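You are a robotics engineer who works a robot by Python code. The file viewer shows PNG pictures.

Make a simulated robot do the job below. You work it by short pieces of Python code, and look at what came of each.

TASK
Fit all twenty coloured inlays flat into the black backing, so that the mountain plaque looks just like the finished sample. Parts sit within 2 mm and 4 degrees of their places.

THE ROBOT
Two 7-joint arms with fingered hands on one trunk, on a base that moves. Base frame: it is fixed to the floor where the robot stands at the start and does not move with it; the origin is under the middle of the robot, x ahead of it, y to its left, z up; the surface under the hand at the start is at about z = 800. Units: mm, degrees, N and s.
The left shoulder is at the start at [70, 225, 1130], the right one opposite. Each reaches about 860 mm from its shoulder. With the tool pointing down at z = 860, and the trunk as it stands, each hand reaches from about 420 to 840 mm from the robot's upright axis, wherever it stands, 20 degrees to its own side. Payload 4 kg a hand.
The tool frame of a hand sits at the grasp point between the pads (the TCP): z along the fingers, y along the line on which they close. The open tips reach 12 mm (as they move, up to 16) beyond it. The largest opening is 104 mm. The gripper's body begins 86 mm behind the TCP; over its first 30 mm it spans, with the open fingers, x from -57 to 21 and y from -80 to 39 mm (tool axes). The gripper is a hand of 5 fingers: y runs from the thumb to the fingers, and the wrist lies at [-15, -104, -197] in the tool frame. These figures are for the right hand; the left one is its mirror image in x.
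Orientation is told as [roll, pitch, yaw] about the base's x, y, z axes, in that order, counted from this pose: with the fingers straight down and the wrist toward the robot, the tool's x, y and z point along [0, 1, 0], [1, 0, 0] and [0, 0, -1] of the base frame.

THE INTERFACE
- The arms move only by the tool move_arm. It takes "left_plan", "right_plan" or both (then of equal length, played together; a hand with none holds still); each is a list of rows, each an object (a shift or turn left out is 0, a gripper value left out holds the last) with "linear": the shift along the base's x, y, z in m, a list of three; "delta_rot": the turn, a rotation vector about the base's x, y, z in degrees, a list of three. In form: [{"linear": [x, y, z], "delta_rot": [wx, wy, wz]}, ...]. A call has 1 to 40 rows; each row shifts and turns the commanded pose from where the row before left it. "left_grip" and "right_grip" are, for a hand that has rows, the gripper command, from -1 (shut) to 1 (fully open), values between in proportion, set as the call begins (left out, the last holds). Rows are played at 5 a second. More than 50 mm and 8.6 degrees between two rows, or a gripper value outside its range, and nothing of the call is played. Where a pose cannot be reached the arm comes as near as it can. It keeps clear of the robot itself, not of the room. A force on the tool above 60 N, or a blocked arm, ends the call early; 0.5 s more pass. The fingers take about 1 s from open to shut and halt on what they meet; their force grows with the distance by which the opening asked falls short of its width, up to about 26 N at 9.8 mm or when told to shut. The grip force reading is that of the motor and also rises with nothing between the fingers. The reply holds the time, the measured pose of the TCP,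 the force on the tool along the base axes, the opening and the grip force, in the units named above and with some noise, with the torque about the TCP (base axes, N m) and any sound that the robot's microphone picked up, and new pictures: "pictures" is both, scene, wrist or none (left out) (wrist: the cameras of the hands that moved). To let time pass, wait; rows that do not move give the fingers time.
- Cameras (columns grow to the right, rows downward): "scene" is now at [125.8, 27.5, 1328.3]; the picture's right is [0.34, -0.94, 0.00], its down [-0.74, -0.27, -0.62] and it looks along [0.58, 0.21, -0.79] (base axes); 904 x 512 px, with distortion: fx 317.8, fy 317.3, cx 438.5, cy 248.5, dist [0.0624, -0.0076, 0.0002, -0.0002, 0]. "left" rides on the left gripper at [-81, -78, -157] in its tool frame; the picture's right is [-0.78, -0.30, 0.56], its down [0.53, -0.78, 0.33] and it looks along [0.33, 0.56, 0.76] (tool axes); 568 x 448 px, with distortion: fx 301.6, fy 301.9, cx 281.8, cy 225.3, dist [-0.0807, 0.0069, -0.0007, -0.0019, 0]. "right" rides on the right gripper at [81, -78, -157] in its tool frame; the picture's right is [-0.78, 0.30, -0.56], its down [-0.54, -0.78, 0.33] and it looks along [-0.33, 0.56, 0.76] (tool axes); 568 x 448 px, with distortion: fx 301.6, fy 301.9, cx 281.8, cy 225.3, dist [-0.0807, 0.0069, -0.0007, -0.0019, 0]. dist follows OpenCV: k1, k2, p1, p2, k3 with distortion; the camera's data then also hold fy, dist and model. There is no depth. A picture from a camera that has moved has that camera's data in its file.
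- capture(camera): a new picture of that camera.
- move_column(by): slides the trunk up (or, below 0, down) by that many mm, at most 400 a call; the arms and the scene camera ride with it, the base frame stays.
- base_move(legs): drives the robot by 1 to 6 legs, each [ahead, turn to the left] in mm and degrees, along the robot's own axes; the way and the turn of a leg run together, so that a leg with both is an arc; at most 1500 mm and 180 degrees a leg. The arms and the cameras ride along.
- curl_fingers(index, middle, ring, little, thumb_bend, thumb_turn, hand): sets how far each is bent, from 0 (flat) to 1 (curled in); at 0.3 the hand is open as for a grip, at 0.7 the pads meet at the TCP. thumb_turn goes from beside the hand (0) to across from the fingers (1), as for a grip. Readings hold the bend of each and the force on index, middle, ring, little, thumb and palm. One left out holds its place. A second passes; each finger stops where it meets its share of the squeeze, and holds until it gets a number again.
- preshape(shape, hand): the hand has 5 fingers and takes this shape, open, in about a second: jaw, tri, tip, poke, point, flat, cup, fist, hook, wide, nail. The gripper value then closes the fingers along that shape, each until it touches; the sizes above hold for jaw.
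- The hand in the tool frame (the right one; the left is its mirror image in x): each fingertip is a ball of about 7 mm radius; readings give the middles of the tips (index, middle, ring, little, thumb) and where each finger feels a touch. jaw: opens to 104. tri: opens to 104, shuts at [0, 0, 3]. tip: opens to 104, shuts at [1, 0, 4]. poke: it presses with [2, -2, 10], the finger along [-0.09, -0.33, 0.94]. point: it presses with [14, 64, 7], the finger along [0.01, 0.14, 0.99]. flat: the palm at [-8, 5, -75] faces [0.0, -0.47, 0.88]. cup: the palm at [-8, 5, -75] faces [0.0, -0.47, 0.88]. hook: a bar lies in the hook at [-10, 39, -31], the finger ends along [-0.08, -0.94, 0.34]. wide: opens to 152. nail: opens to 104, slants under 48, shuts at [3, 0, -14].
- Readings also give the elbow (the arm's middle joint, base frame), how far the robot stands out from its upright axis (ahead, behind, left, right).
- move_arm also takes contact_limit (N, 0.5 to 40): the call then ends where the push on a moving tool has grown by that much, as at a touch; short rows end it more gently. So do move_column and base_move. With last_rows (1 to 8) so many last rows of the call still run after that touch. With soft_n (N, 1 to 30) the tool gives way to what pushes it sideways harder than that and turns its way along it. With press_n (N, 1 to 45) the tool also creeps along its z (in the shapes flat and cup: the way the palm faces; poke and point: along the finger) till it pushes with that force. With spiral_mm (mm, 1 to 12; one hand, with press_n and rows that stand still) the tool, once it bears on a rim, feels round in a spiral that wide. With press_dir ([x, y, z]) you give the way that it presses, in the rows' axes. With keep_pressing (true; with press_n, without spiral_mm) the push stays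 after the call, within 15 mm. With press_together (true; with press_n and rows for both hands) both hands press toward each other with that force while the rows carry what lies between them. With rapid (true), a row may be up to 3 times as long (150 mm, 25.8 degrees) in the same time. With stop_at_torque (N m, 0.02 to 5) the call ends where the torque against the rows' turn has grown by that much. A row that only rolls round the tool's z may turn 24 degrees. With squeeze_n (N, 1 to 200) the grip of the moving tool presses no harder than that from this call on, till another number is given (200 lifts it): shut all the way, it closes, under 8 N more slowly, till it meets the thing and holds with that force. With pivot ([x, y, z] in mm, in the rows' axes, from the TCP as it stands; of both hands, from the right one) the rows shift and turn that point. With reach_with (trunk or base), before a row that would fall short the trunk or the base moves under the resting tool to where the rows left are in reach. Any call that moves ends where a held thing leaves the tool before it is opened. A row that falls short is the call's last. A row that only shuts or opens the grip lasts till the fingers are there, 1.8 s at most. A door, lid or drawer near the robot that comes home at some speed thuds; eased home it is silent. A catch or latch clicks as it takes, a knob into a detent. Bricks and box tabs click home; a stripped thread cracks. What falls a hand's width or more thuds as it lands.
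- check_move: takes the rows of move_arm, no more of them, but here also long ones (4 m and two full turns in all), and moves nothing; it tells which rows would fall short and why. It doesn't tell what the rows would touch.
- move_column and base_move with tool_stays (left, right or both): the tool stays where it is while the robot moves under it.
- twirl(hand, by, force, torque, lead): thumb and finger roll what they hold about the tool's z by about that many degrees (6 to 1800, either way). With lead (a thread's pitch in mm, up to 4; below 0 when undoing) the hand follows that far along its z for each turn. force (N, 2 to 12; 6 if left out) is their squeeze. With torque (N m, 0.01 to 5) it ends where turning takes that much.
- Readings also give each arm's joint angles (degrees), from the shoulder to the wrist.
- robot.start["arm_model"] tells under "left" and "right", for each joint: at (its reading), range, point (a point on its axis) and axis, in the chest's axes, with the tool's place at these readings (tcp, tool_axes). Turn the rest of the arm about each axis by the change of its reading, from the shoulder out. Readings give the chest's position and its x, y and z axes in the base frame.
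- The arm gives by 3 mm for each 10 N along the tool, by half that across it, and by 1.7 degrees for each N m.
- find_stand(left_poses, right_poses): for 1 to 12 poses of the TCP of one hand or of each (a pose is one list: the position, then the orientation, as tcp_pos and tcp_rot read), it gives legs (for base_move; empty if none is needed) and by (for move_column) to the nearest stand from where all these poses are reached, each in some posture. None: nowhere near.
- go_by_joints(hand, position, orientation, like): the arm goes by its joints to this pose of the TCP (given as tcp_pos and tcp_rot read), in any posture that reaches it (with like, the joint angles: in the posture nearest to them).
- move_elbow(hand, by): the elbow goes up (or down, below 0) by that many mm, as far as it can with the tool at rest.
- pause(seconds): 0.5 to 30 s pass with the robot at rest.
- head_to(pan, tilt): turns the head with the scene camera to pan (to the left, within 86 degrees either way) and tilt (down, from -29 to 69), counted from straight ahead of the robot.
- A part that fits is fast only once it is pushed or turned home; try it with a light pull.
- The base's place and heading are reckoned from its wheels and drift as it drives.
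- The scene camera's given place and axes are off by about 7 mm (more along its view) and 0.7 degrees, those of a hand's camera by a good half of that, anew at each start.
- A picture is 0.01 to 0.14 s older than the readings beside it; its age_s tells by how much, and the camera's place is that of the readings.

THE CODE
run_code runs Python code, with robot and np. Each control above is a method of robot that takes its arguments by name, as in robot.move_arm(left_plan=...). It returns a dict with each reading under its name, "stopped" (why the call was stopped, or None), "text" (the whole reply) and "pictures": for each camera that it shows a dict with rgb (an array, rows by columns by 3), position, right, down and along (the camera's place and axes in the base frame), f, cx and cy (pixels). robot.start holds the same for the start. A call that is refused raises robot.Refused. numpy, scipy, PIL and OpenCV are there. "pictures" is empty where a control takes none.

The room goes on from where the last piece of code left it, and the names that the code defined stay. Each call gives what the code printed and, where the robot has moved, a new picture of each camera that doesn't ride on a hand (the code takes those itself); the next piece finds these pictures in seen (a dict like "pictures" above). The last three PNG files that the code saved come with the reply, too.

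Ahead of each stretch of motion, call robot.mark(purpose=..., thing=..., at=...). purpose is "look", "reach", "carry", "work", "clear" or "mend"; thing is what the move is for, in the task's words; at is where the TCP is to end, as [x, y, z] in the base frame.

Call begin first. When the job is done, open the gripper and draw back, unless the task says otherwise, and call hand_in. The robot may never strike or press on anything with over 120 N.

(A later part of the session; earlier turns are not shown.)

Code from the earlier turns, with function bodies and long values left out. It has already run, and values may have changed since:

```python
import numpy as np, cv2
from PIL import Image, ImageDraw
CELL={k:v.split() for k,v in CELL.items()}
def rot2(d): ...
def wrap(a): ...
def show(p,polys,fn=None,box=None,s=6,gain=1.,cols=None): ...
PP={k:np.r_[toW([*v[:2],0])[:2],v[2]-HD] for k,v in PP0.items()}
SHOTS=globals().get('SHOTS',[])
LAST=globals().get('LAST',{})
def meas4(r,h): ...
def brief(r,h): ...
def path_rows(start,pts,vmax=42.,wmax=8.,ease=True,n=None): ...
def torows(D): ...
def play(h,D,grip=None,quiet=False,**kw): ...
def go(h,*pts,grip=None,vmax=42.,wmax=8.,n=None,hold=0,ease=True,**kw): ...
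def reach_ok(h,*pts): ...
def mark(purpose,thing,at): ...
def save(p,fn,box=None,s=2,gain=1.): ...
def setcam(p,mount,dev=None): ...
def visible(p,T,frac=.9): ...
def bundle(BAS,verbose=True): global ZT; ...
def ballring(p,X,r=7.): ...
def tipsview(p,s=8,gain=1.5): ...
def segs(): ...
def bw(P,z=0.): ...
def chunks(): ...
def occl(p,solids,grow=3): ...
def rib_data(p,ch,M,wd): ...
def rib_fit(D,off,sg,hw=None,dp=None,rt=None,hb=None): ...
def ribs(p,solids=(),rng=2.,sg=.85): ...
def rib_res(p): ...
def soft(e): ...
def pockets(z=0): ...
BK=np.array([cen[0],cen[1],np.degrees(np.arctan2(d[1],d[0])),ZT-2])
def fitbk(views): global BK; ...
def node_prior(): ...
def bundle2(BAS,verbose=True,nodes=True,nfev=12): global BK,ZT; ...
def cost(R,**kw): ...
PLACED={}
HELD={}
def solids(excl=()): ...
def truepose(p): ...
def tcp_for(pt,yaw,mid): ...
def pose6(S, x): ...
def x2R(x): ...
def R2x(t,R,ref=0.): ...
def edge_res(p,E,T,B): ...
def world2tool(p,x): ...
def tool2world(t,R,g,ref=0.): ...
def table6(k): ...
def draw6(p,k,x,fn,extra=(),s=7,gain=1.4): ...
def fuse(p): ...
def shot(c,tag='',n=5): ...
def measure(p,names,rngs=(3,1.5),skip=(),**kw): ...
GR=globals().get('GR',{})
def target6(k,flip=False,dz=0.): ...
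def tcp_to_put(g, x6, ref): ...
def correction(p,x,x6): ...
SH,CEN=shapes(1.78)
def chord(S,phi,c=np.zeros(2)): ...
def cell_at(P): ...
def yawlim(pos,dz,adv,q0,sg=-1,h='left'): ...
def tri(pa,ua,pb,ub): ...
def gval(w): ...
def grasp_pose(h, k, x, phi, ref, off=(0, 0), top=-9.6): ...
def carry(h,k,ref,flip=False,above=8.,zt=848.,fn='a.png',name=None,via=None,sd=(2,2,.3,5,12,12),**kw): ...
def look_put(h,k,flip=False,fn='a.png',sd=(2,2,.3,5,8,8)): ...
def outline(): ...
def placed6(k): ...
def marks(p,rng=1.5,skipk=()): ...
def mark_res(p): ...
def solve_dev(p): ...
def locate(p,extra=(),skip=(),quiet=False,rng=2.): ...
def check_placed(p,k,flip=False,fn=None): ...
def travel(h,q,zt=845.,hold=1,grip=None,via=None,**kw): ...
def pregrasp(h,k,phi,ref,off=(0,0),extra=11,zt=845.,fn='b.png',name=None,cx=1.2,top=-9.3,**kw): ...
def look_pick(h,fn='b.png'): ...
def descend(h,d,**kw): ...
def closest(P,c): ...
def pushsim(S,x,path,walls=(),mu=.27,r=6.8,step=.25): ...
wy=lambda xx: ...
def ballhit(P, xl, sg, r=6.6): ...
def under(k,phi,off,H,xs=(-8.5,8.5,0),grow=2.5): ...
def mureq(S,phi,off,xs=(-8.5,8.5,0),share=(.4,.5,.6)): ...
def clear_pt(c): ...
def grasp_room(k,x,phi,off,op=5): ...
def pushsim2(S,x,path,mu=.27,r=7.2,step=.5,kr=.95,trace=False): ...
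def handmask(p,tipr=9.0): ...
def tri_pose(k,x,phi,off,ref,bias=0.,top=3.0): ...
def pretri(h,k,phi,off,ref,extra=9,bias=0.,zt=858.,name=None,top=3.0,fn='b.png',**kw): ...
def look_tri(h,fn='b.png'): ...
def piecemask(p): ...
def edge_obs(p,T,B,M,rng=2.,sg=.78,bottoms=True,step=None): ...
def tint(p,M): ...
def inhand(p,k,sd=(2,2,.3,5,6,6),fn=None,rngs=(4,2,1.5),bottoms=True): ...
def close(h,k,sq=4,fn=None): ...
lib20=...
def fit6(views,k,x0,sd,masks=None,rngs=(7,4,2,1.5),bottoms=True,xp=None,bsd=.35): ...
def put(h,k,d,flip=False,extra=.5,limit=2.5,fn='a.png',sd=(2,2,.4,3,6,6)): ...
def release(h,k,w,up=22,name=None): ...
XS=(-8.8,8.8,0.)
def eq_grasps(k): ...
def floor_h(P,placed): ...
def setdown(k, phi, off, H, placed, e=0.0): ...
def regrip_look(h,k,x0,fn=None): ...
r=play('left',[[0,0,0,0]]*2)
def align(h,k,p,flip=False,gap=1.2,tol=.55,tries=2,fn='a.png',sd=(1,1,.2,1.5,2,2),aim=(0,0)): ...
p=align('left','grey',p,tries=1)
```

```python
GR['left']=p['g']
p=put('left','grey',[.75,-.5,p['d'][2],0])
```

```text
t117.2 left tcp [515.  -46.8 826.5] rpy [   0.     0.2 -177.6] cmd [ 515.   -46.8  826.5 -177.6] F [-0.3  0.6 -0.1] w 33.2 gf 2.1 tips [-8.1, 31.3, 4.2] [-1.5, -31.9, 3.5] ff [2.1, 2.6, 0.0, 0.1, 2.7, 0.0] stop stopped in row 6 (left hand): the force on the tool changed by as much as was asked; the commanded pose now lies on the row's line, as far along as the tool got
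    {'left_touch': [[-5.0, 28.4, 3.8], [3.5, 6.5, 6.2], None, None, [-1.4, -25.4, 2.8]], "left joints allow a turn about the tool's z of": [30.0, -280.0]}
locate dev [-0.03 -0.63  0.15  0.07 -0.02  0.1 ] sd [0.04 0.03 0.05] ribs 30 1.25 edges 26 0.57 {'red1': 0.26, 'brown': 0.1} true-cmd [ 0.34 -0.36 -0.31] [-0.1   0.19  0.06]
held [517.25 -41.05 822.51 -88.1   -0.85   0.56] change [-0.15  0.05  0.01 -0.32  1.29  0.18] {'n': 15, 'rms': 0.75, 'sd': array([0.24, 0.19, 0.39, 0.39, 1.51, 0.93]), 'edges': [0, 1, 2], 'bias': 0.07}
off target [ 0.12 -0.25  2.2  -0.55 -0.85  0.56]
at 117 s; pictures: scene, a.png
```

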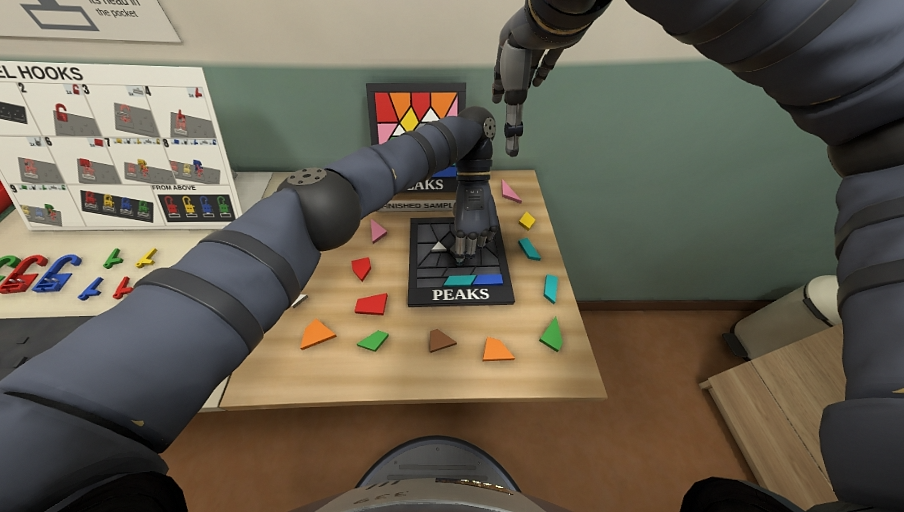

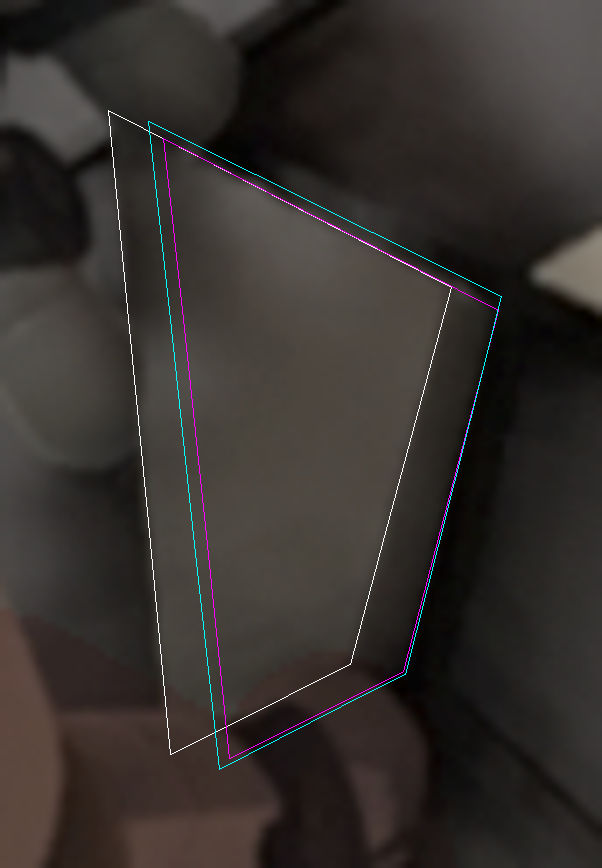

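```python
r=release('left','grey',56,up=28,name='grey inlay'); brief(r,'left')
p=shot('left','after grey'); check_placed(p,'grey',fn='a.png')
def eq_off(k,ph,v):
    P=SH[k]@rot2(90-ph).T; i=CELL[k].index(v); lo,hi=P[i,0]-9,P[i,0]+9
    for _ in range(16):
        m=(lo+hi)/2; A,B=ballhit(P,m+XS[0],1),ballhit(P,m+XS[1],1)
        if (-99 if A is None else A[0])<(-99 if B is None else B[0]): lo=m
        else: hi=m
    return m
def desc(k,ph,off,placed=None):
    mu,H=mureq(SH[k],ph,off,XS,share=(.5,))
    if H is None: return
    print(f"{k} phi {ph} off {off:.1f} mu {mu:.2f} y {[round(float(h[0])) for h in H]} normals {np.round(np.degrees([np.arctan2(h[2][0],abs(h[2][1])) for h in H]))} pick {wrap(PP[k][2]+ph):.0f} place {wrap(BK[2]+ph):.0f}",setdown(k,ph,off,H,PLACED if placed is None else placed))
for ph in(90,94,98,102): desc('white2',ph,eq_off('white2',ph,'B'))
for ph in(330,334): desc('white2',ph,eq_off('white2',ph,'F'))
for ph in(134,138,142):
    for off in(-2,0,2): desc('pink1',ph,off)
```

```text
t119.4 left tcp [515.6 -47.3 854.2] rpy [   0.     0.2 -177.5] cmd [ 515.   -46.8  854.5 -177.6] F [-0.1 -0.6  0.6] w 57.6 gf 0.0 tips [-8.9, 34.9, 4.1] [0.0, -35.6, 3.2] ff [0.0, 0.1, 0.0, 0.0, 0.1, 0.0] stop None
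    {"left joints allow a turn about the tool's z of": [30.0, -280.0]}
locate dev [ 0.43 -0.83 -0.58  0.08 -0.   -0.02] sd [0.05 0.04 0.06] ribs 36 1.15 edges 29 0.65 {'red1': 0.05, 'green1': 0.27, 'brown': 0.23} true-cmd [ 1.26 -0.55 -1.1 ] [-0.08  0.2   0.1 ]
placed grey flat fit [ 0.21 -0.22 -0.04] 18 0.7 [0, 1, 2, 3] free [ 0.22 -0.25 -0.06  0.09  0.14 -0.55] 0.68 [0.3  0.35 0.9  0.28 0.9  0.83]
white2 phi 90 off -0.1 mu 0.01 y [16, 16, -15] normals [-52.  52.  -0.] pick 178 place 2 [2.8 2.8 5.3]
white2 phi 94 off 0.6 mu 0.13 y [16, 16, -15] normals [-48.  56.  -4.] pick -178 place 6 [2.8 2.8 2.9]
white2 phi 98 off 1.2 mu 0.25 y [16, 16, -15] normals [-44.  60.  -8.] pick -174 place 10 [2.8 2.8 0. ]
white2 phi 102 off 1.9 mu 0.38 y [16, 16, -16] normals [-40.  64. -12.] pick -170 place 14 [2.8 2.8 0. ]
white2 phi 330 off -2.1 mu 0.13 y [18, 18, -17] normals [-68.  60.  -8.] pick 58 place -118 [2.8 2.8 0. ]
white2 phi 334 off -1.1 mu 0.27 y [18, 18, -17] normals [-64.  64. -12.] pick 62 place -114 [2.8 2.8 0. ]
pink1 phi 134 off -2.0 mu 0.08 y [18, 28, -18] normals [-46.  35.   9.] pick -89 place 46 [2.8 2.8 0. ]
pink1 phi 134 off 0.0 mu 0.09 y [20, 26, -18] normals [-46.  44.   9.] pick -89 place 46 [2.8 2.8 0. ]
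pink1 phi 134 off 2.0 mu 0.16 y [22, 25, -18] normals [-46.  44.   9.] pick -89 place 46 [2.8 2.8 0. ]
pink1 phi 138 off -2.0 mu 0.18 y [18, 29, -18] normals [-42.  19.   5.] pick -85 place 50 [2.8 2.8 0. ]
pink1 phi 138 off 0.0 mu 0.03 y [19, 28, -18] normals [-42.  39.   5.] pick -85 place 50 [2.8 2.8 0. ]
pink1 phi 138 off 2.0 mu 0.09 y [21, 26, -17] normals [-42.  48.   5.] pick -85 place 50 [2.8 2.8 2.8]
pink1 phi 142 off -2.0 mu 0.29 y [17, 29, -18] normals [-38.   5.   1.] pick -81 place 54 [2.8 2.8 0. ]
pink1 phi 142 off 0.0 mu 0.09 y [19, 28, -18] normals [-38.  23.   1.] pick -81 place 54 [2.8 2.8 0. ]
pink1 phi 142 off 2.0 mu 0.12 y [20, 27, -18] normals [-38.  44.   1.] pick -81 place 54 [2.8 2.8 4.3]
at 119 s; pictures: scene, a.png
```

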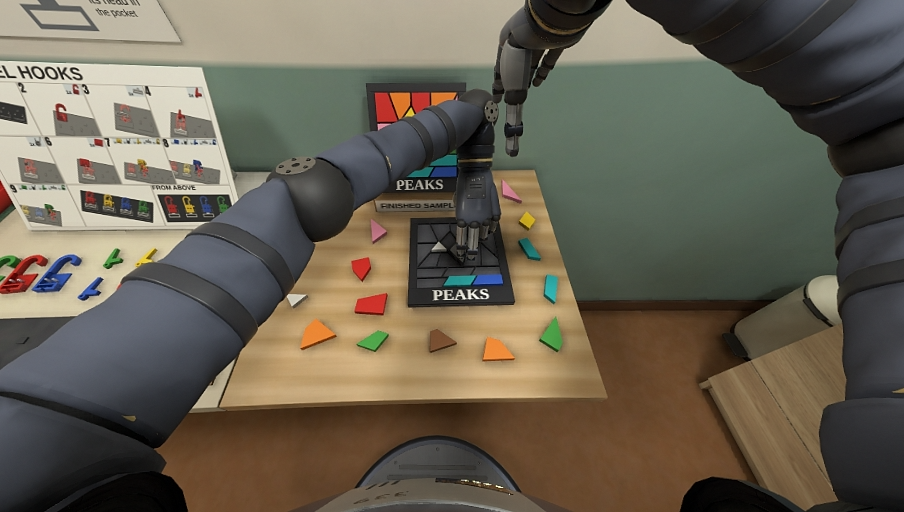

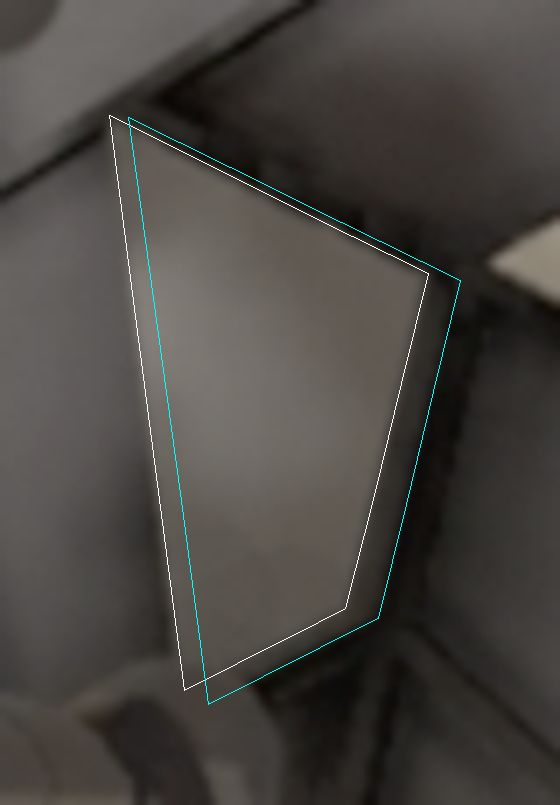

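```python
print(reach_ok('left',[408,265,850,-177],[408,265,813,-177],[408,265,856,-177],[553,-61,856,7],[553,-61,822,7]))
p=pretri('left','white2',95,0.3,-177,extra=9,top=3.6,name='large white inlay')
```

```text
every row is in reach
t122.3 left tcp [405.7 266.1 827.2] rpy [   0.2    0.2 -176.6] cmd [ 406.4  265.6  829.  -176.5] F [0.3 0.1 0.1] w 27.9 gf 0.1 tips [-9.1, 22.6, 3.8] [-0.4, -21.8, 2.8] ff [0.1, 0.0, 0.0, 0.1, 0.0, 0.1] stop None
    {"left joints allow a turn about the tool's z of": [60.0, -270.0]}
locate dev [0. 0. 0. 0. 0. 0.] sd [0.6 0.6 0.5] ribs 0  edges 0  {} true-cmd [-0.02  0.71 -1.42] [ 0.12  0.22 -0.07]
pick white2 [-0.62  0.23 -0.2 ] {'n': 14, 'rms': 0.58, 'sd': array([0.07, 0.1 , 0.05, 0.42, 0.05, 0.05]), 'edges': [0, 1, 2], 'bias': -0.02}
to go [ -0.6   -0.47 -13.97  -0.13] width 19.0 tips [[-9.1, 22.6, 3.8], [8.2, 21.7, 3.9], [-0.4, -21.8, 2.8]]
at 122 s; pictures: scene, b.png
```

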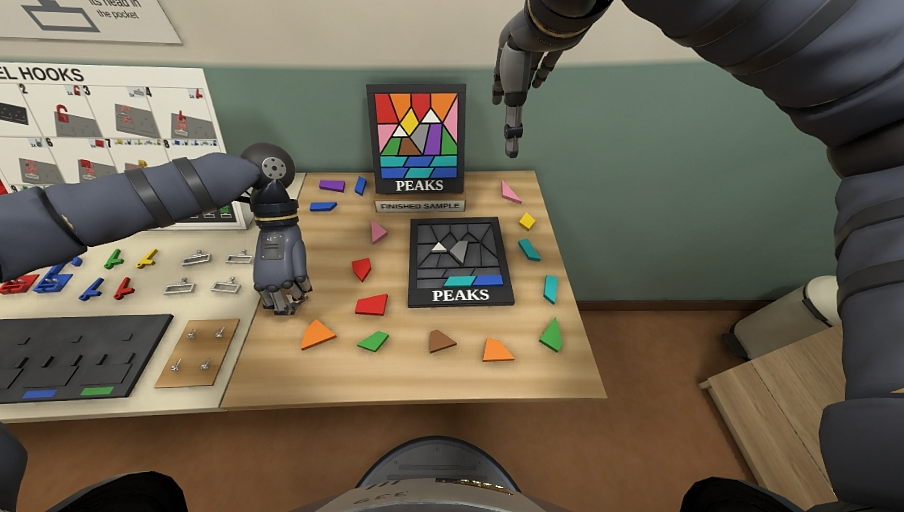

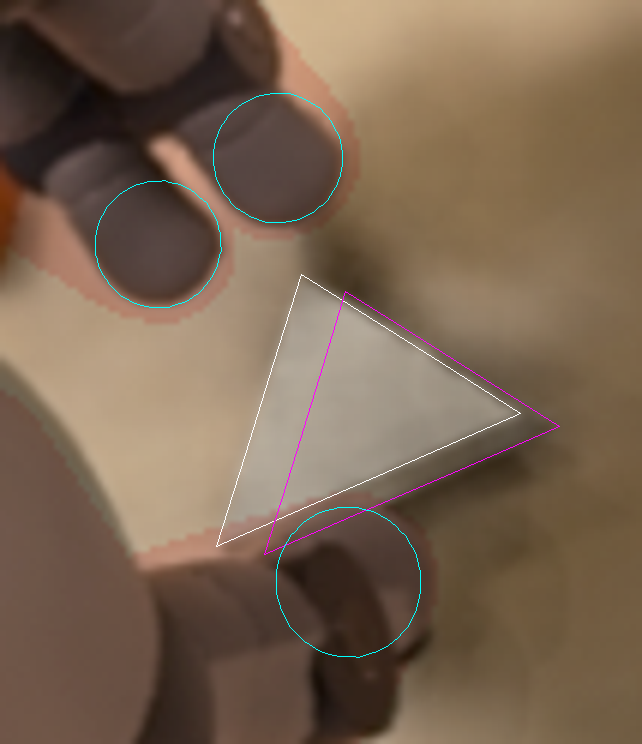

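```python
def close(h,k,sq=4,fn=None,rows=1):
    r=play(h,[[0,0,0,0]]*rows,grip=-1,squeeze_n=sq,quiet=True)
    for i in range(2):
        if r[h+'_finger_force']<.6*sq: r=play(h,[[0,0,0,0]]*2,quiet=True)
    brief(r,h); print(r[h+'_fingertips'][:2]); HELD[h]=k
    return regrip_look(h,k,table6(k),fn)
r=descend('left',p['d']+[0,0,-.3,0],contact_limit=3)
if not r['stopped']: p=close('left','white2',sq=2.5,fn='b.png',rows=2)
```

```text
t123.3 left tcp [406.1 267.4 813.4] rpy [   0.1    0.2 -176.6] cmd [ 405.8  265.2  814.7 -176.6] F [-0.4  0.8  0.6] w 27.9 gf 0.1 tips [-9.1, 22.6, 3.8] [-0.4, -21.8, 2.8] ff [0.1, 0.0, 0.0, 0.0, 0.1, 0.1] stop None
    {"left joints allow a turn about the tool's z of": [60.0, -270.0]}
t124.6 left tcp [406.1 267.5 813.9] rpy [   0.1    0.3 -176.6] cmd [ 405.8  265.2  814.7 -176.6] F [ 0.1 -0.3  0. ] w 14.0 gf 2.9 tips [-8.9, 14.6, 3.7] [-0.3, -16.1, 2.9] ff [0.7, 1.8, 0.0, 0.0, 2.2, 0.0] stop None
    {'left_mean force': [-0.07, -0.03, 0.22], 'left_touch': [[-3.9, 11.1, 4.3], [5.3, 9.6, 3.9], None, None, [-1.1, -9.3, 4.2]], "left joints allow a turn about the tool's z of": [60.0, -270.0]}
[[-8.9, 14.6, 3.7], [8.8, 14.5, 3.7]]
locate dev [0. 0. 0. 0. 0. 0.] sd [0.6 0.6 0.5] ribs 0  edges 0  {} true-cmd [ 0.38  2.48 -0.78] [0.1  0.27 0.  ]
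gripped white2 [-0.15  1.86 -0.   -1.26 -0.1   0.64] {'n': 10, 'rms': 0.7, 'sd': array([0.1 , 0.13, 0.05, 0.58, 1.29, 0.91]), 'edges': [0, 1, 2], 'bias': -0.44} in tool [ 0.18 -0.53  3.94]
at 125 s; pictures: scene, b.png
```

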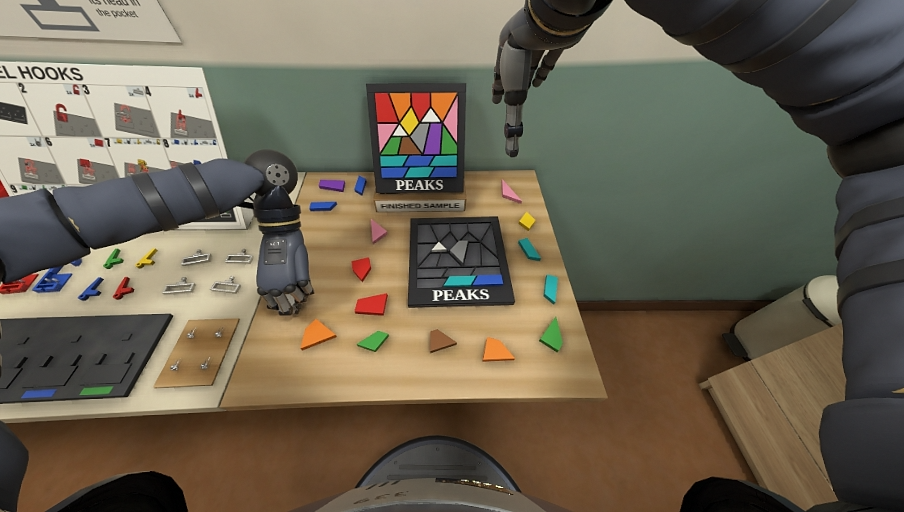

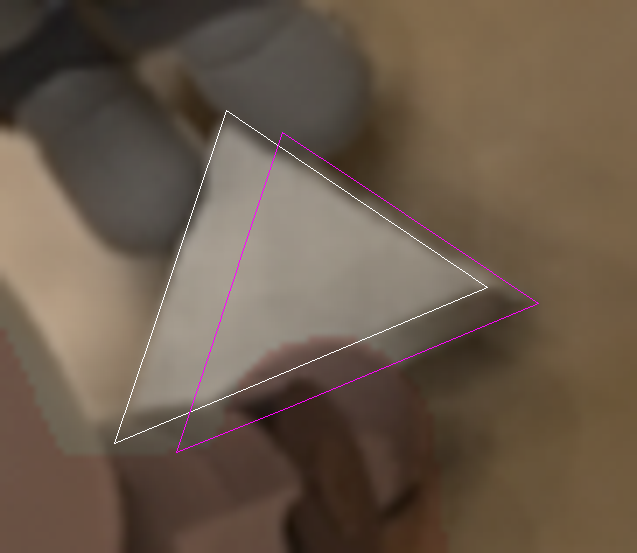

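```python
GR['left']=(GR['left'][0]-[0,0,.2],GR['left'][1])
p=carry('left','white2',7,zt=858,above=8,name='large white inlay',sd=(2,2,.3,2,2,2))
```

```text
t131.2 left tcp [552.  -61.5 832.9] rpy [0.1 0.  8.6] cmd [553.7 -61.6 832.4   8.8] F [-0.1  0.4 -1.2] w 14.4 gf 3.0 tips [-8.2, 14.1, 3.5] [0.2, -14.8, 3.8] ff [1.2, 2.4, 0.0, 0.0, 2.5, 0.1] stop None
    {'left_touch': [[-2.5, 11.4, 3.6], [5.1, 10.0, 4.3], None, None, [0.0, -8.0, 5.2]], "left joints allow a turn about the tool's z of": [160.0, -80.0]}
locate dev [ 0.75 -0.48 -0.45  0.03  0.06  0.02] sd [0.05 0.05 0.08] ribs 23 0.59 edges 10 0.86 {'pink2': 0.28, 'yellow': 0.69} true-cmd [-0.16  0.21  0.19] [ 0.11  0.05 -0.14]
held [552.78 -61.1  828.45 -87.9    0.09  -1.36] change [-0.26  0.17 -0.04 -0.21 -0.11 -0.52] {'n': 10, 'rms': 0.78, 'sd': array([0.18, 0.23, 0.3 , 0.81, 1.5 , 1.  ]), 'edges': [0, 1, 2], 'bias': -0.2}
to go [ 0.42 -0.38 -8.14  0.35] in tool [ 0.38 -0.76  4.09]
at 131 s; pictures: scene, a.png
```

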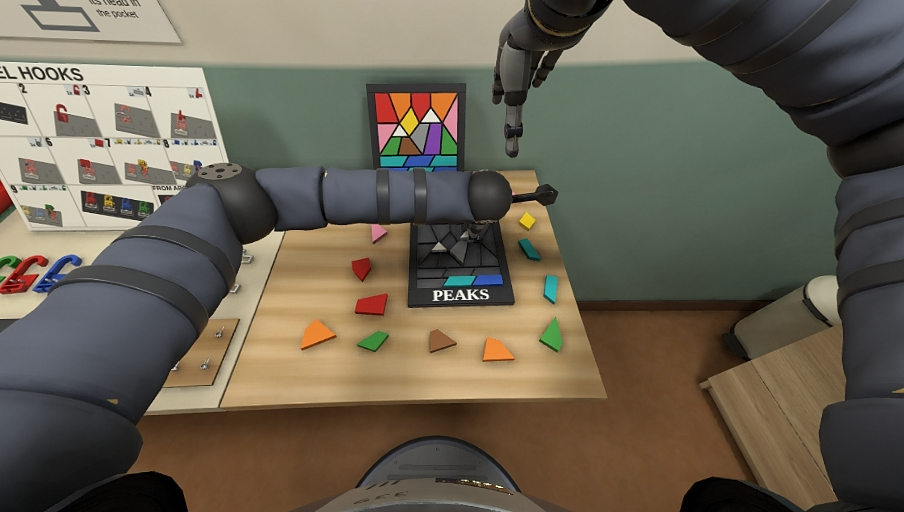

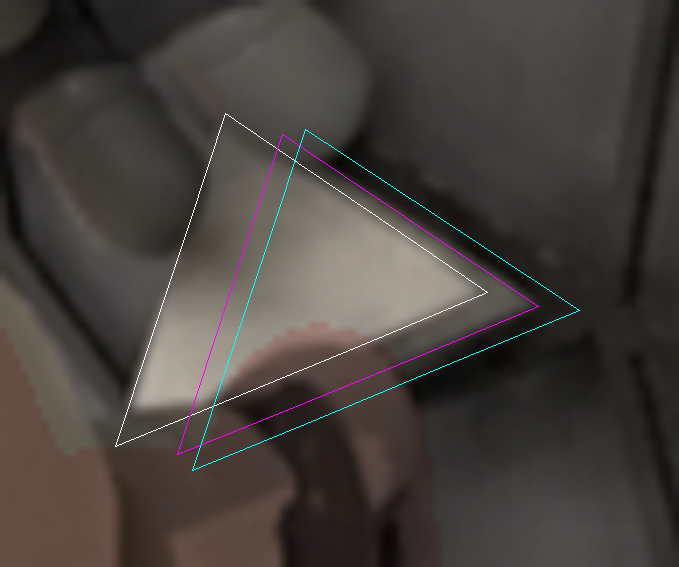

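```python
p=put('left','white2',[.35,-.3,p['d'][2],0],sd=(2,2,.4,3,4,4))
```

```text
t133.2 left tcp [552.6 -62.3 826.2] rpy [0.1 0.  8.6] cmd [552.6 -62.3 826.2   8.6] F [-0.6  0.1  1.6] w 14.5 gf 2.5 tips [-7.8, 13.4, 3.1] [-0.5, -15.7, 3.1] ff [1.3, 2.6, 0.0, 0.1, 3.3, 0.0] stop stopped in row 8 (left hand): the force on the tool changed by as much as was asked; the commanded pose now lies on the row's line, as far along as the tool got
    {'left_touch': [[-4.2, 10.8, 3.9], [5.5, 10.4, 4.8], None, None, [1.1, -10.3, 4.9]], "left joints allow a turn about the tool's z of": [160.0, -70.0]}
locate dev [ 0.94  0.37 -0.45  0.03  0.09  0.01] sd [0.04 0.04 0.07] ribs 26 1.19 edges 9 0.84 {'pink2': 0.28, 'yellow': 0.78} true-cmd [ 1.37  0.79 -0.6 ] [ 0.12  0.05 -0.01]
held [553.75 -61.71 821.47 -91.    -2.01  -5.46] change [ 0.61 -0.5  -0.04 -3.07 -2.11 -4.11] {'n': 8, 'rms': 0.8, 'sd': array([0.21, 0.26, 0.4 , 0.72, 2.28, 1.94]), 'edges': [0, 1, 2], 'bias': -0.38}
off target [ 0.56 -0.22  1.16 -3.45 -2.01 -5.46]
at 133 s; pictures: scene, a.png
```

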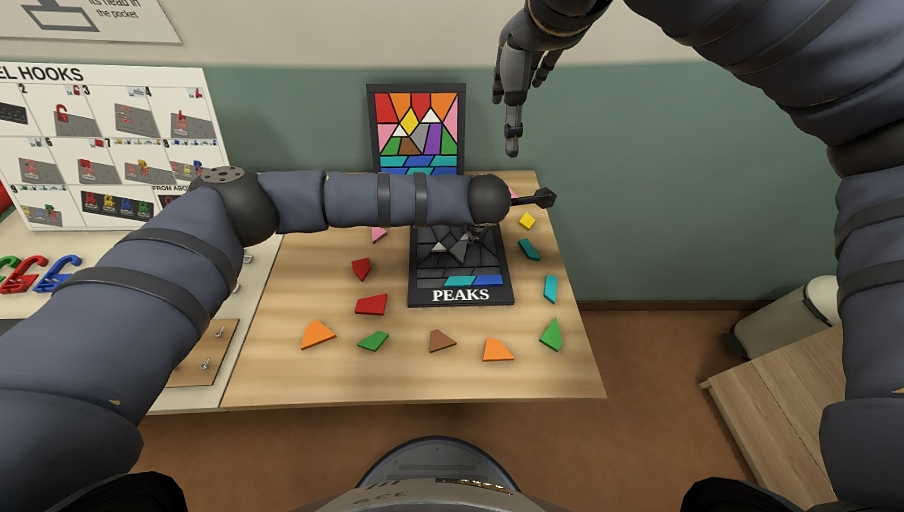

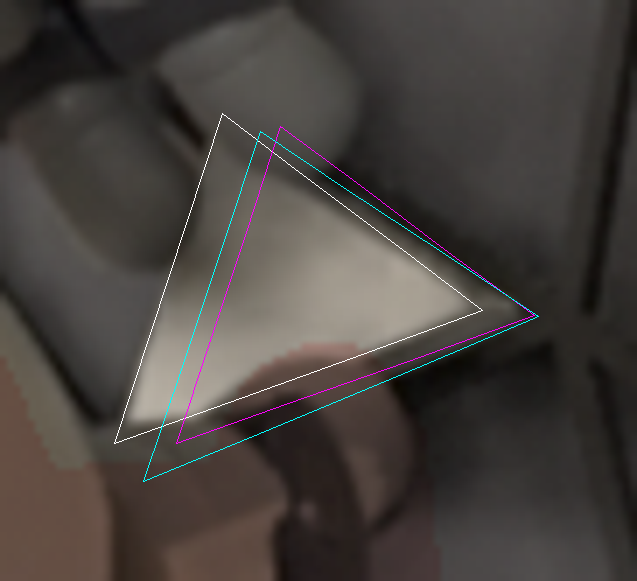

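```python
r=release('left','white2',22,up=28,name='large white inlay'); brief(r,'left')
p=shot('left','after white2'); check_placed(p,'white2',fn='a.png')
```

```text
t135.3 left tcp [553.  -61.2 855.3] rpy [0.1 0.  8.6] cmd [552.6 -62.3 854.2   8.6] F [-0.9 -0.3 -0.2] w 20.8 gf 0.0 tips [-8.2, 18.7, 4.1] [0.0, -19.0, 3.1] ff [0.0, 0.0, 0.0, 0.0, 0.0, 0.0] stop None
    {"left joints allow a turn about the tool's z of": [160.0, -80.0]}
locate dev [ 0.28  0.55 -0.14  0.03  0.02  0.01] sd [0.07 0.05 0.09] ribs 28 0.76 edges 13 0.82 {'pink2': 0.13, 'yellow': 0.65} true-cmd [0.82 1.61 1.07] [0.11 0.02 0.02]
placed white2 flat fit [-0.3   0.34  0.97] 10 0.23 [0, 1, 2] free [-0.35  0.39  0.06  1.06 -0.62  1.09] 0.13 [0.31 0.46 0.97 0.65 2.16 1.76]
at 135 s; pictures: scene, a.png
```

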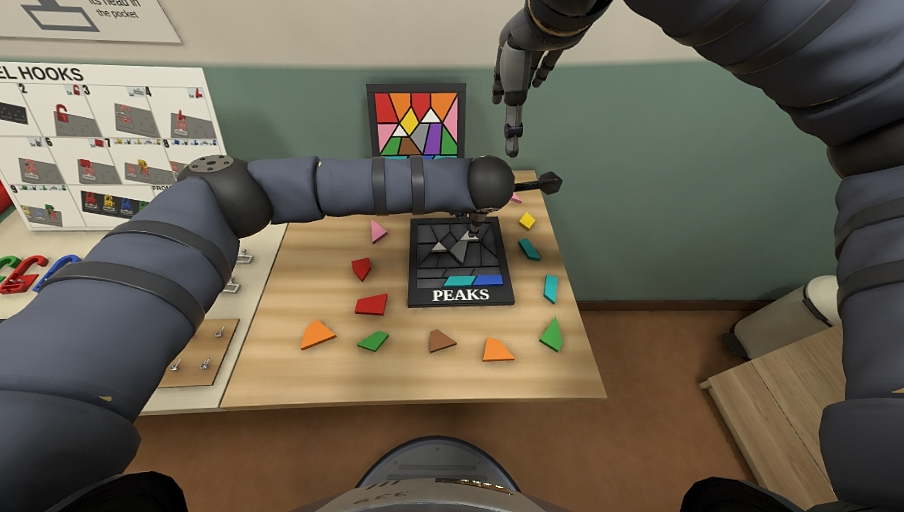

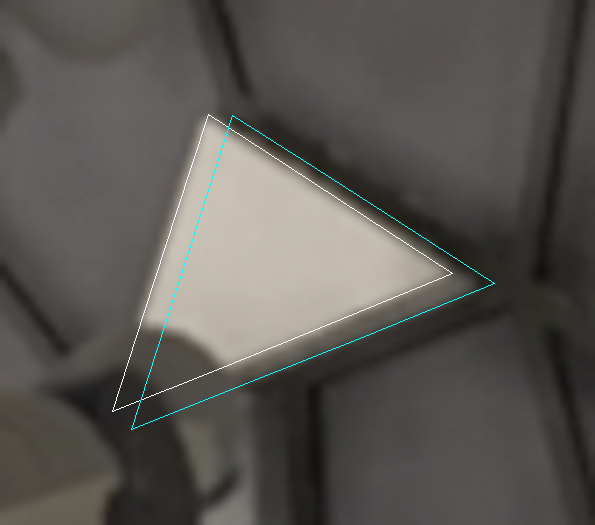

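```python
print(reach_ok('left',[575,138,850,-87],[575,138,813,-87],[575,138,856,-87],[519,32,856,49],[519,32,822,49]))
p=pretri('left','pink1',136,0.3,-87,extra=8,top=3.6,name='left pink inlay')
```

```text
every row is in reach
t139.0 left tcp [574.6 136.9 827.6] rpy [  0.1  -0.1 -86.8] cmd [575.  134.4 829.  -86.8] F [-0.6  1.1 -0.3] w 40.1 gf 0.1 tips [-9.1, 28.2, 4.4] [-0.4, -28.9, 3.2] ff [0.1, 0.0, 0.1, 0.0, 0.0, 0.0] stop None
    {"left joints allow a turn about the tool's z of": [120.0, -210.0]}
locate dev [ 0.76 -1.02  0.94 -0.09 -0.03  0.02] sd [0.09 0.08 0.11] ribs 50 0.79 edges 42 1.09 {'red2': 0.61} true-cmd [ 0.74  1.66 -0.71] [ 0.08 -0.28 -0.06]
pick pink1 [0.5  0.17 0.13] {'n': 21, 'rms': 0.65, 'sd': array([0.06, 0.05, 0.05, 0.15, 0.05, 0.05]), 'edges': [0, 1, 2], 'bias': -0.11}
to go [ -0.23  -1.5  -14.68   0.19] width 34.4 tips [[-9.1, 28.2, 4.4], [9.2, 28.4, 4.2], [-0.4, -28.9, 3.2]]
at 139 s; pictures: scene, b.png
```

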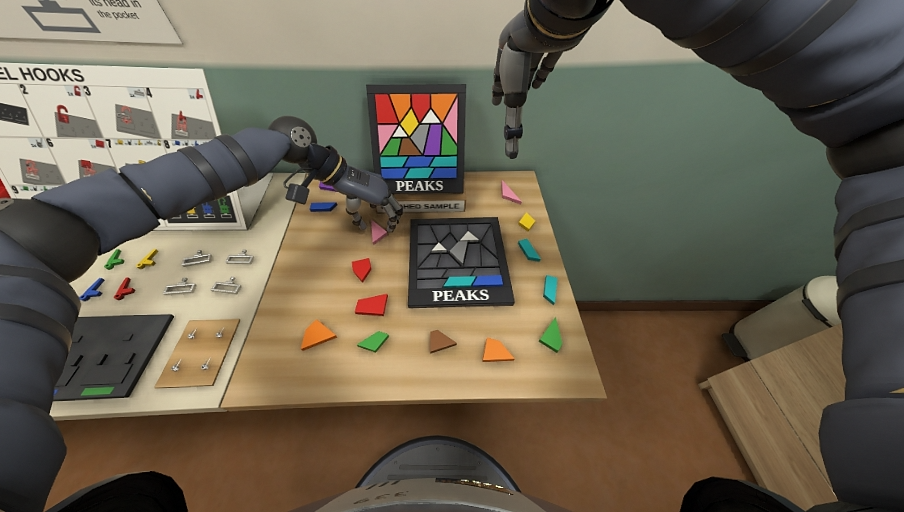

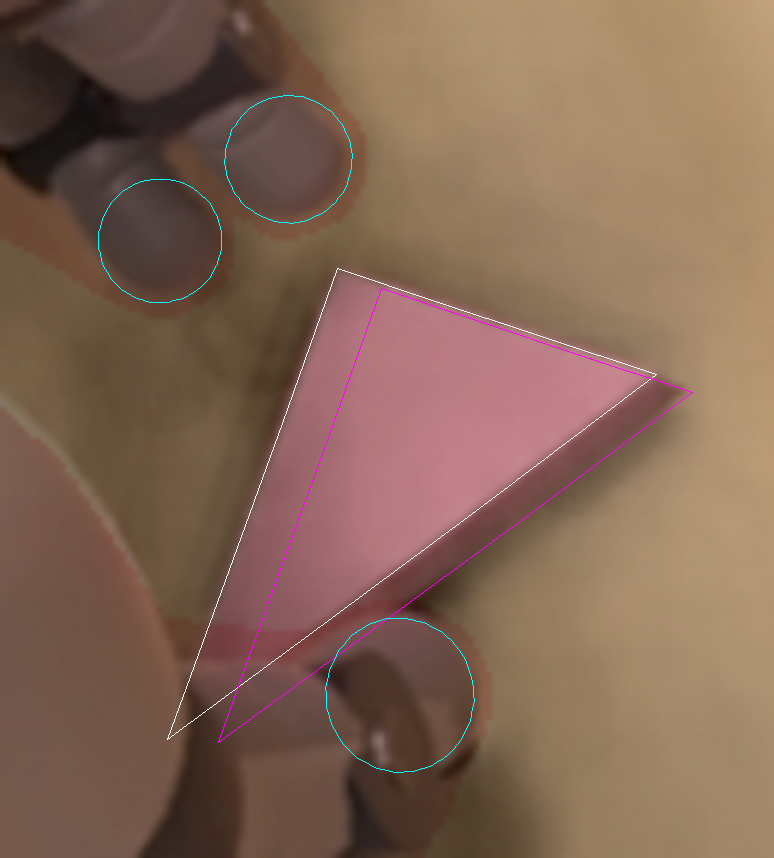

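```python
r=descend('left',p['d']+[0,0,-.3,0],contact_limit=3)
if not r['stopped']: p=close('left','pink1',sq=2.5,fn='b.png',rows=2)
```

```text
t140.1 left tcp [575.2 132.8 814.4] rpy [  0.1  -0.1 -86.8] cmd [574.8 132.9 814.  -86.6] F [-1.1  0.1 -0.1] w 40.1 gf 0.0 tips [-9.1, 28.2, 4.4] [-0.4, -28.9, 3.2] ff [0.0, 0.0, 0.0, 0.0, 0.1, 0.0] stop None
    {"left joints allow a turn about the tool's z of": [120.0, -210.0]}
t141.4 left tcp [575.3 135.3 814.5] rpy [  0.1  -0.1 -86.8] cmd [574.8 132.9 814.  -86.6] F [0.2 0.4 0. ] w 23.9 gf 2.3 tips [-10.0, 16.4, 3.6] [0.4, -20.4, 2.5] ff [2.5, 0.6, 0.0, 0.1, 2.8, 0.0] stop None
    {'left_mean force': [-0.13, -0.07, 0.32], 'left_touch': [[-6.1, 13.4, 3.7], [3.6, 15.3, 3.6], None, None, [1.6, -14.9, 2.1]], "left joints allow a turn about the tool's z of": [120.0, -210.0]}
[[-10.0, 16.4, 3.6], [9.2, 19.3, 4.2]]
locate dev [ 0.79 -1.04 -0.15 -0.1  -0.01  0.03] sd [0.08 0.08 0.11] ribs 50 0.78 edges 35 1.22 {'red2': 0.45} true-cmd [1.46 1.17 0.25] [ 0.1  -0.24 -0.21]
gripped pink1 [ 4.06  0.14  0.    2.01  2.11 -0.62] {'n': 14, 'rms': 0.86, 'sd': array([0.14, 0.11, 0.05, 0.39, 0.96, 1.02]), 'edges': [0, 1, 2], 'bias': -0.01} in tool [ 3.65 -3.74  4.25]
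at 141 s; pictures: scene, b.png
```

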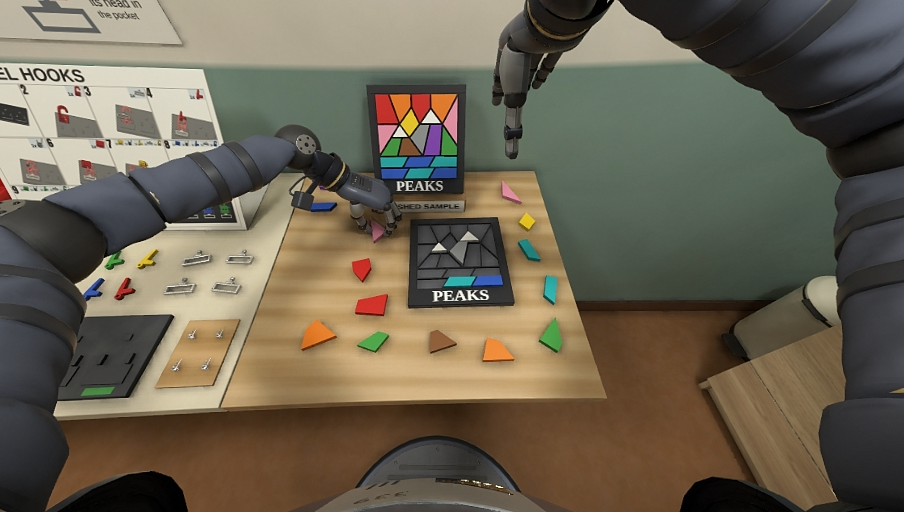

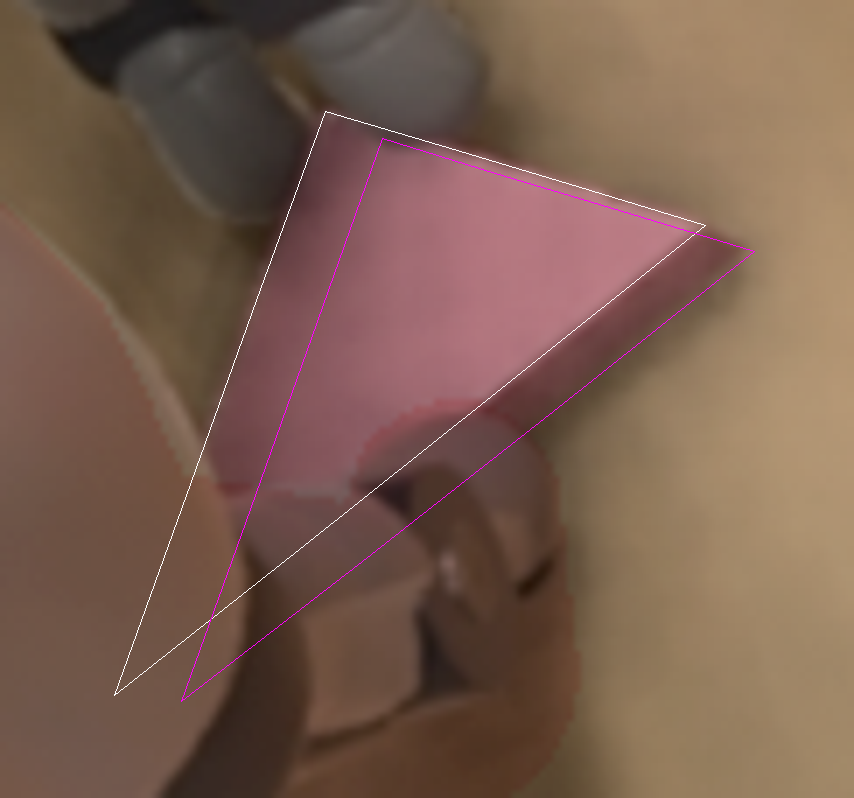

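```python
for ph,off in((134,2.5),(134,3.25),(134,4)): desc('pink1',ph,off)
GR['left']=(GR['left'][0]-[0,0,.3],GR['left'][1])
p=carry('left','pink1',47,zt=858,above=9,name='left pink inlay',sd=(2,2,.3,3,4,4))
```

```text
pink1 phi 134 off 2.5 mu 0.18 y [23, 24, -17] normals [-46.  44.   9.] pick -89 place 46 [2.8 2.8 0. ]
pink1 phi 134 off 3.2 mu 0.21 y [23, 23, -17] normals [-46.  44.   9.] pick -89 place 46 [2.8 2.8 2.8]
pink1 phi 134 off 4.0 mu 0.23 y [24, 23, -17] normals [-46.  44.   9.] pick -89 place 46 [2.8 2.8 3.7]
t146.9 left tcp [525.6  34.4 834. ] rpy [-0.1 -0.1 46.2] cmd [524.1  32.3 833.6  46.3] F [ 0.9  1.5 -0.1] w 21.1 gf 2.2 tips [-8.2, 17.1, 5.2] [0.4, -20.4, 2.5] ff [2.1, 0.8, 0.0, 0.0, 2.3, 0.1] stop None
    {'left_touch': [[-4.9, 12.8, 5.3], [5.3, 15.1, 5.4], None, None, [1.2, -13.9, 4.1]], "left joints allow a turn about the tool's z of": [100.0, -60.0]}
locate dev [-0.54 -0.1  -0.06  0.04  0.03 -0.13] sd [0.04 0.03 0.06] ribs 23 1.14 edges 33 1.56 {} true-cmd [0.99 2.35 0.08] [-0.11 -0.1  -0.21]
held [519.48  34.42 829.37 -86.08   3.4    3.81] change [-0.38 -0.03 -0.    1.68  4.62  1.9 ] {'n': 13, 'rms': 0.86, 'sd': array([0.22, 0.36, 0.3 , 0.49, 1.45, 1.69]), 'edges': [1, 2], 'bias': 0.09}
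to go [-0.61 -2.49 -9.06 -1.47] in tool [ 3.91 -4.02  4.25]
at 147 s; pictures: scene, a.png
```

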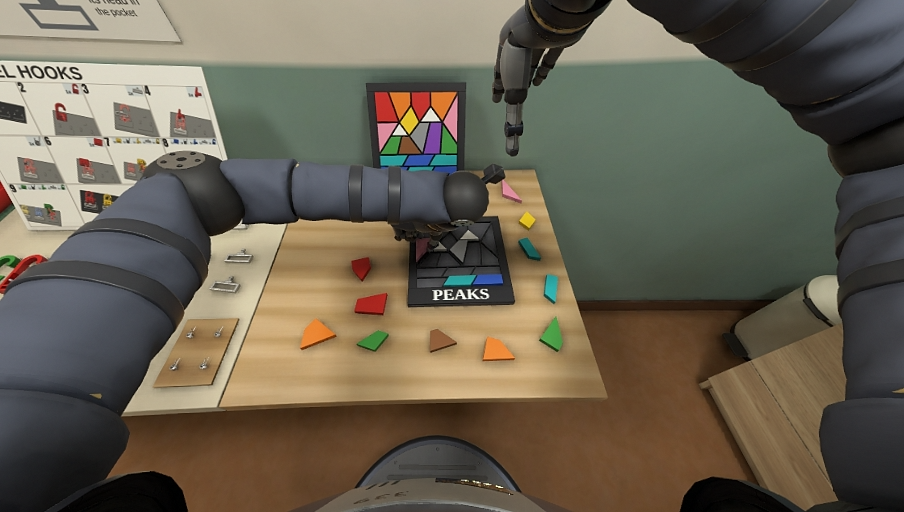

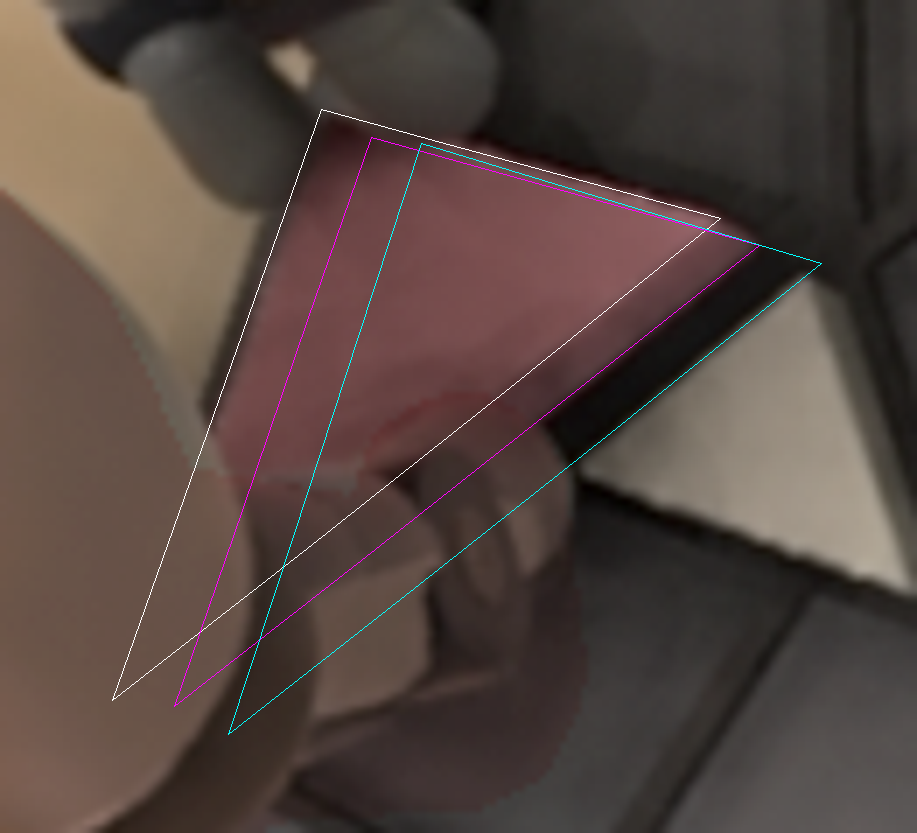

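```python
lib22=r'''
def chroma_pic(p,col):
    g=np.ones(3)/np.sqrt(3); c=col-g*(col@g)
    if np.linalg.norm(c)<.18*np.linalg.norm(col): return None
    w=np.cross(g,[190,150,105.]); w/=np.linalg.norm(w); v=w*np.sign(w@c) if abs(w@c)>.45*np.linalg.norm(c) else c/np.linalg.norm(c)
    q=dict(p); q['rgb']=np.repeat((p['rgb']@v)[...,None],3,2)*1.5; return q
def edge_obs2(p,T,B,M,rng,sg,bottoms):
    E=edge_obs(p,T,B,M,rng,sg=sg,bottoms=bottoms); cols=[e['col'] for e in E if e['kind']=='t']
    if not cols: return E
    q=chroma_pic(p,np.median(cols,0))
    if q is None: return E
    have={(e['i'],round(e['s'],3)) for e in E if e['kind']=='t'}
    for e in edge_obs(q,T,B,M,rng,sg=max(sg,1.15),bottoms=False):
        if (e['i'],round(e['s'],3)) not in have: e['sd']=np.hypot(e['sd'],.25); E.append(e)
    return E
'''
open('lib22.py','w').write(lib22); exec(lib22)
exec(lib20.replace("Es=[edge_obs(p,T,B,M,rng,sg=","Es=[edge_obs2(p,T,B,M,rng,sg="))
x=inhand(p,'pink1',sd=(2,2,.4,3,6,6),fn='a.png'); p['d']=correction(p,x,target6('pink1')); print(p['d'],p['g'][0])
```

```text
locate dev [-0.54 -0.1  -0.06  0.04  0.03 -0.13] sd [0.04 0.03 0.06] ribs 23 1.14 edges 32 1.59 {} true-cmd [0.99 2.35 0.08] [-0.11 -0.1  -0.21]
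held [519.84  34.06 829.15 -86.04   4.73   3.53] change [ 0.36 -0.36 -0.22  0.04  1.34 -0.28] {'n': 18, 'rms': 0.84, 'sd': array([0.17, 0.27, 0.38, 0.49, 1.55, 1.22]), 'edges': [0, 1, 2], 'bias': -0.43}
[-0.96412639 -2.1217493  -8.84502278 -1.51279005] [ 3.39970564 -4.02965796  4.46849415]
at 147 s; pictures: a.png
```

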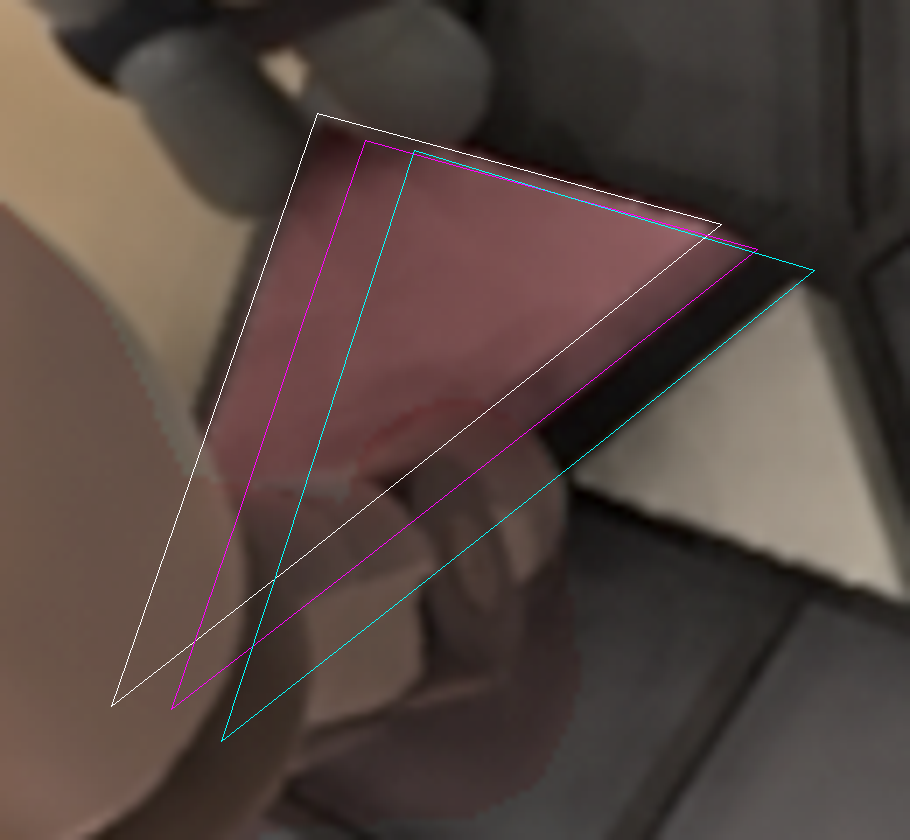

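```python
pg=[q for q in SHOTS if q['tag']=='grip pink1'][-1]
xg,info=fit6([pg],'pink1',pg['x']*[1,1,1,1,0,0],[2,2,.05,3,.2,.2],rngs=(2,1.5),masks=[piecemask(pg)]); print(xg,info); g0=world2tool(pg,xg)
ims=[]
for q in(pg,p):
    xq=tool2world(*truepose(q),g0); T,B=pose6(SH['pink1'],xq); E=edge_obs2(q,T,B,piecemask(q),2.5,.78,True)
    print([(e['i'],e['kind'],round(e['s'],2),round(e['off'],1)) for e in sorted(E,key=lambda e:(e['i'],e['kind'],e['s']))])
    ims.append(np.array(show(q,[T],None,(240,245,365,350),6,1.6)))
Image.fromarray(np.concatenate(ims,1)).save('a.png'); print(np.round(xq,2),np.round(correction(p,xq,target6('pink1')),2))
```

```text
[579.60915175 137.97754745 810.01247555 139.23105553   0.0829944   -0.05274088] {'n': 17, 'rms': 1.11, 'sd': array([0.09, 0.1 , 0.05, 0.3 , 0.2 , 0.2 ]), 'edges': [0, 1, 2], 'bias': -0.13}
[(0, 't', np.float64(0.09), np.float64(-0.7)), (0, 't', np.float64(0.2), np.float64(-0.5)), (0, 't', np.float64(0.32), np.float64(0.2)), (0, 't', np.float64(0.44), np.float64(-0.1)), (0, 't', np.float64(0.56), np.float64(-0.0)), (1, 'b', np.float64(0.83), np.float64(2.2)), (1, 'b', np.float64(0.93), np.float64(1.6)), (1, 't', np.float64(0.74), np.float64(-0.1)), (1, 't', np.float64(0.83), np.float64(-0.0)), (1, 't', np.float64(0.93), np.float64(-0.2)), (2, 't', np.float64(0.12), np.float64(-0.1)), (2, 't', np.float64(0.27), np.float64(-0.1)), (2, 't', np.float64(0.42), np.float64(-0.1)), (2, 't', np.float64(0.58), np.float64(-0.1)), (2, 't', np.float64(0.73), np.float64(-1.5)), (2, 't', np.float64(0.88), np.float64(-2.3))]
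[(0, 't', np.float64(0.09), np.float64(-0.9)), (0, 't', np.float64(0.2), np.float64(-0.2)), (0, 't', np.float64(0.32), np.float64(0.1)), (0, 't', np.float64(0.44), np.float64(0.1)), (0, 't', np.float64(0.56), np.float64(0.1)), (1, 'b', np.float64(0.64), np.float64(0.3)), (1, 'b', np.float64(0.74), np.float64(0.3)), (1, 'b', np.float64(0.83), np.float64(0.1)), (1, 'b', np.float64(0.93), np.float64(0.1)), (1, 't', np.float64(0.74), np.float64(0.5)), (1, 't', np.float64(0.83), np.float64(0.9)), (1, 't', np.float64(0.93), np.float64(0.9)), (2, 't', np.float64(0.12), np.float64(0.1)), (2, 't', np.float64(0.27), np.float64(-0.1)), (2, 't', np.float64(0.42), np.float64(-0.4)), (2, 't', np.float64(0.58), np.float64(-0.3)), (2, 't', np.float64(0.73), np.float64(-1.5)), (2, 't', np.float64(0.88), np.float64(-2.0))]
[519.93  34.39 829.38 -87.93  -0.26   0.04] [-1.06 -2.28 -9.07  0.37]
at 147 s; pictures: a.png
```

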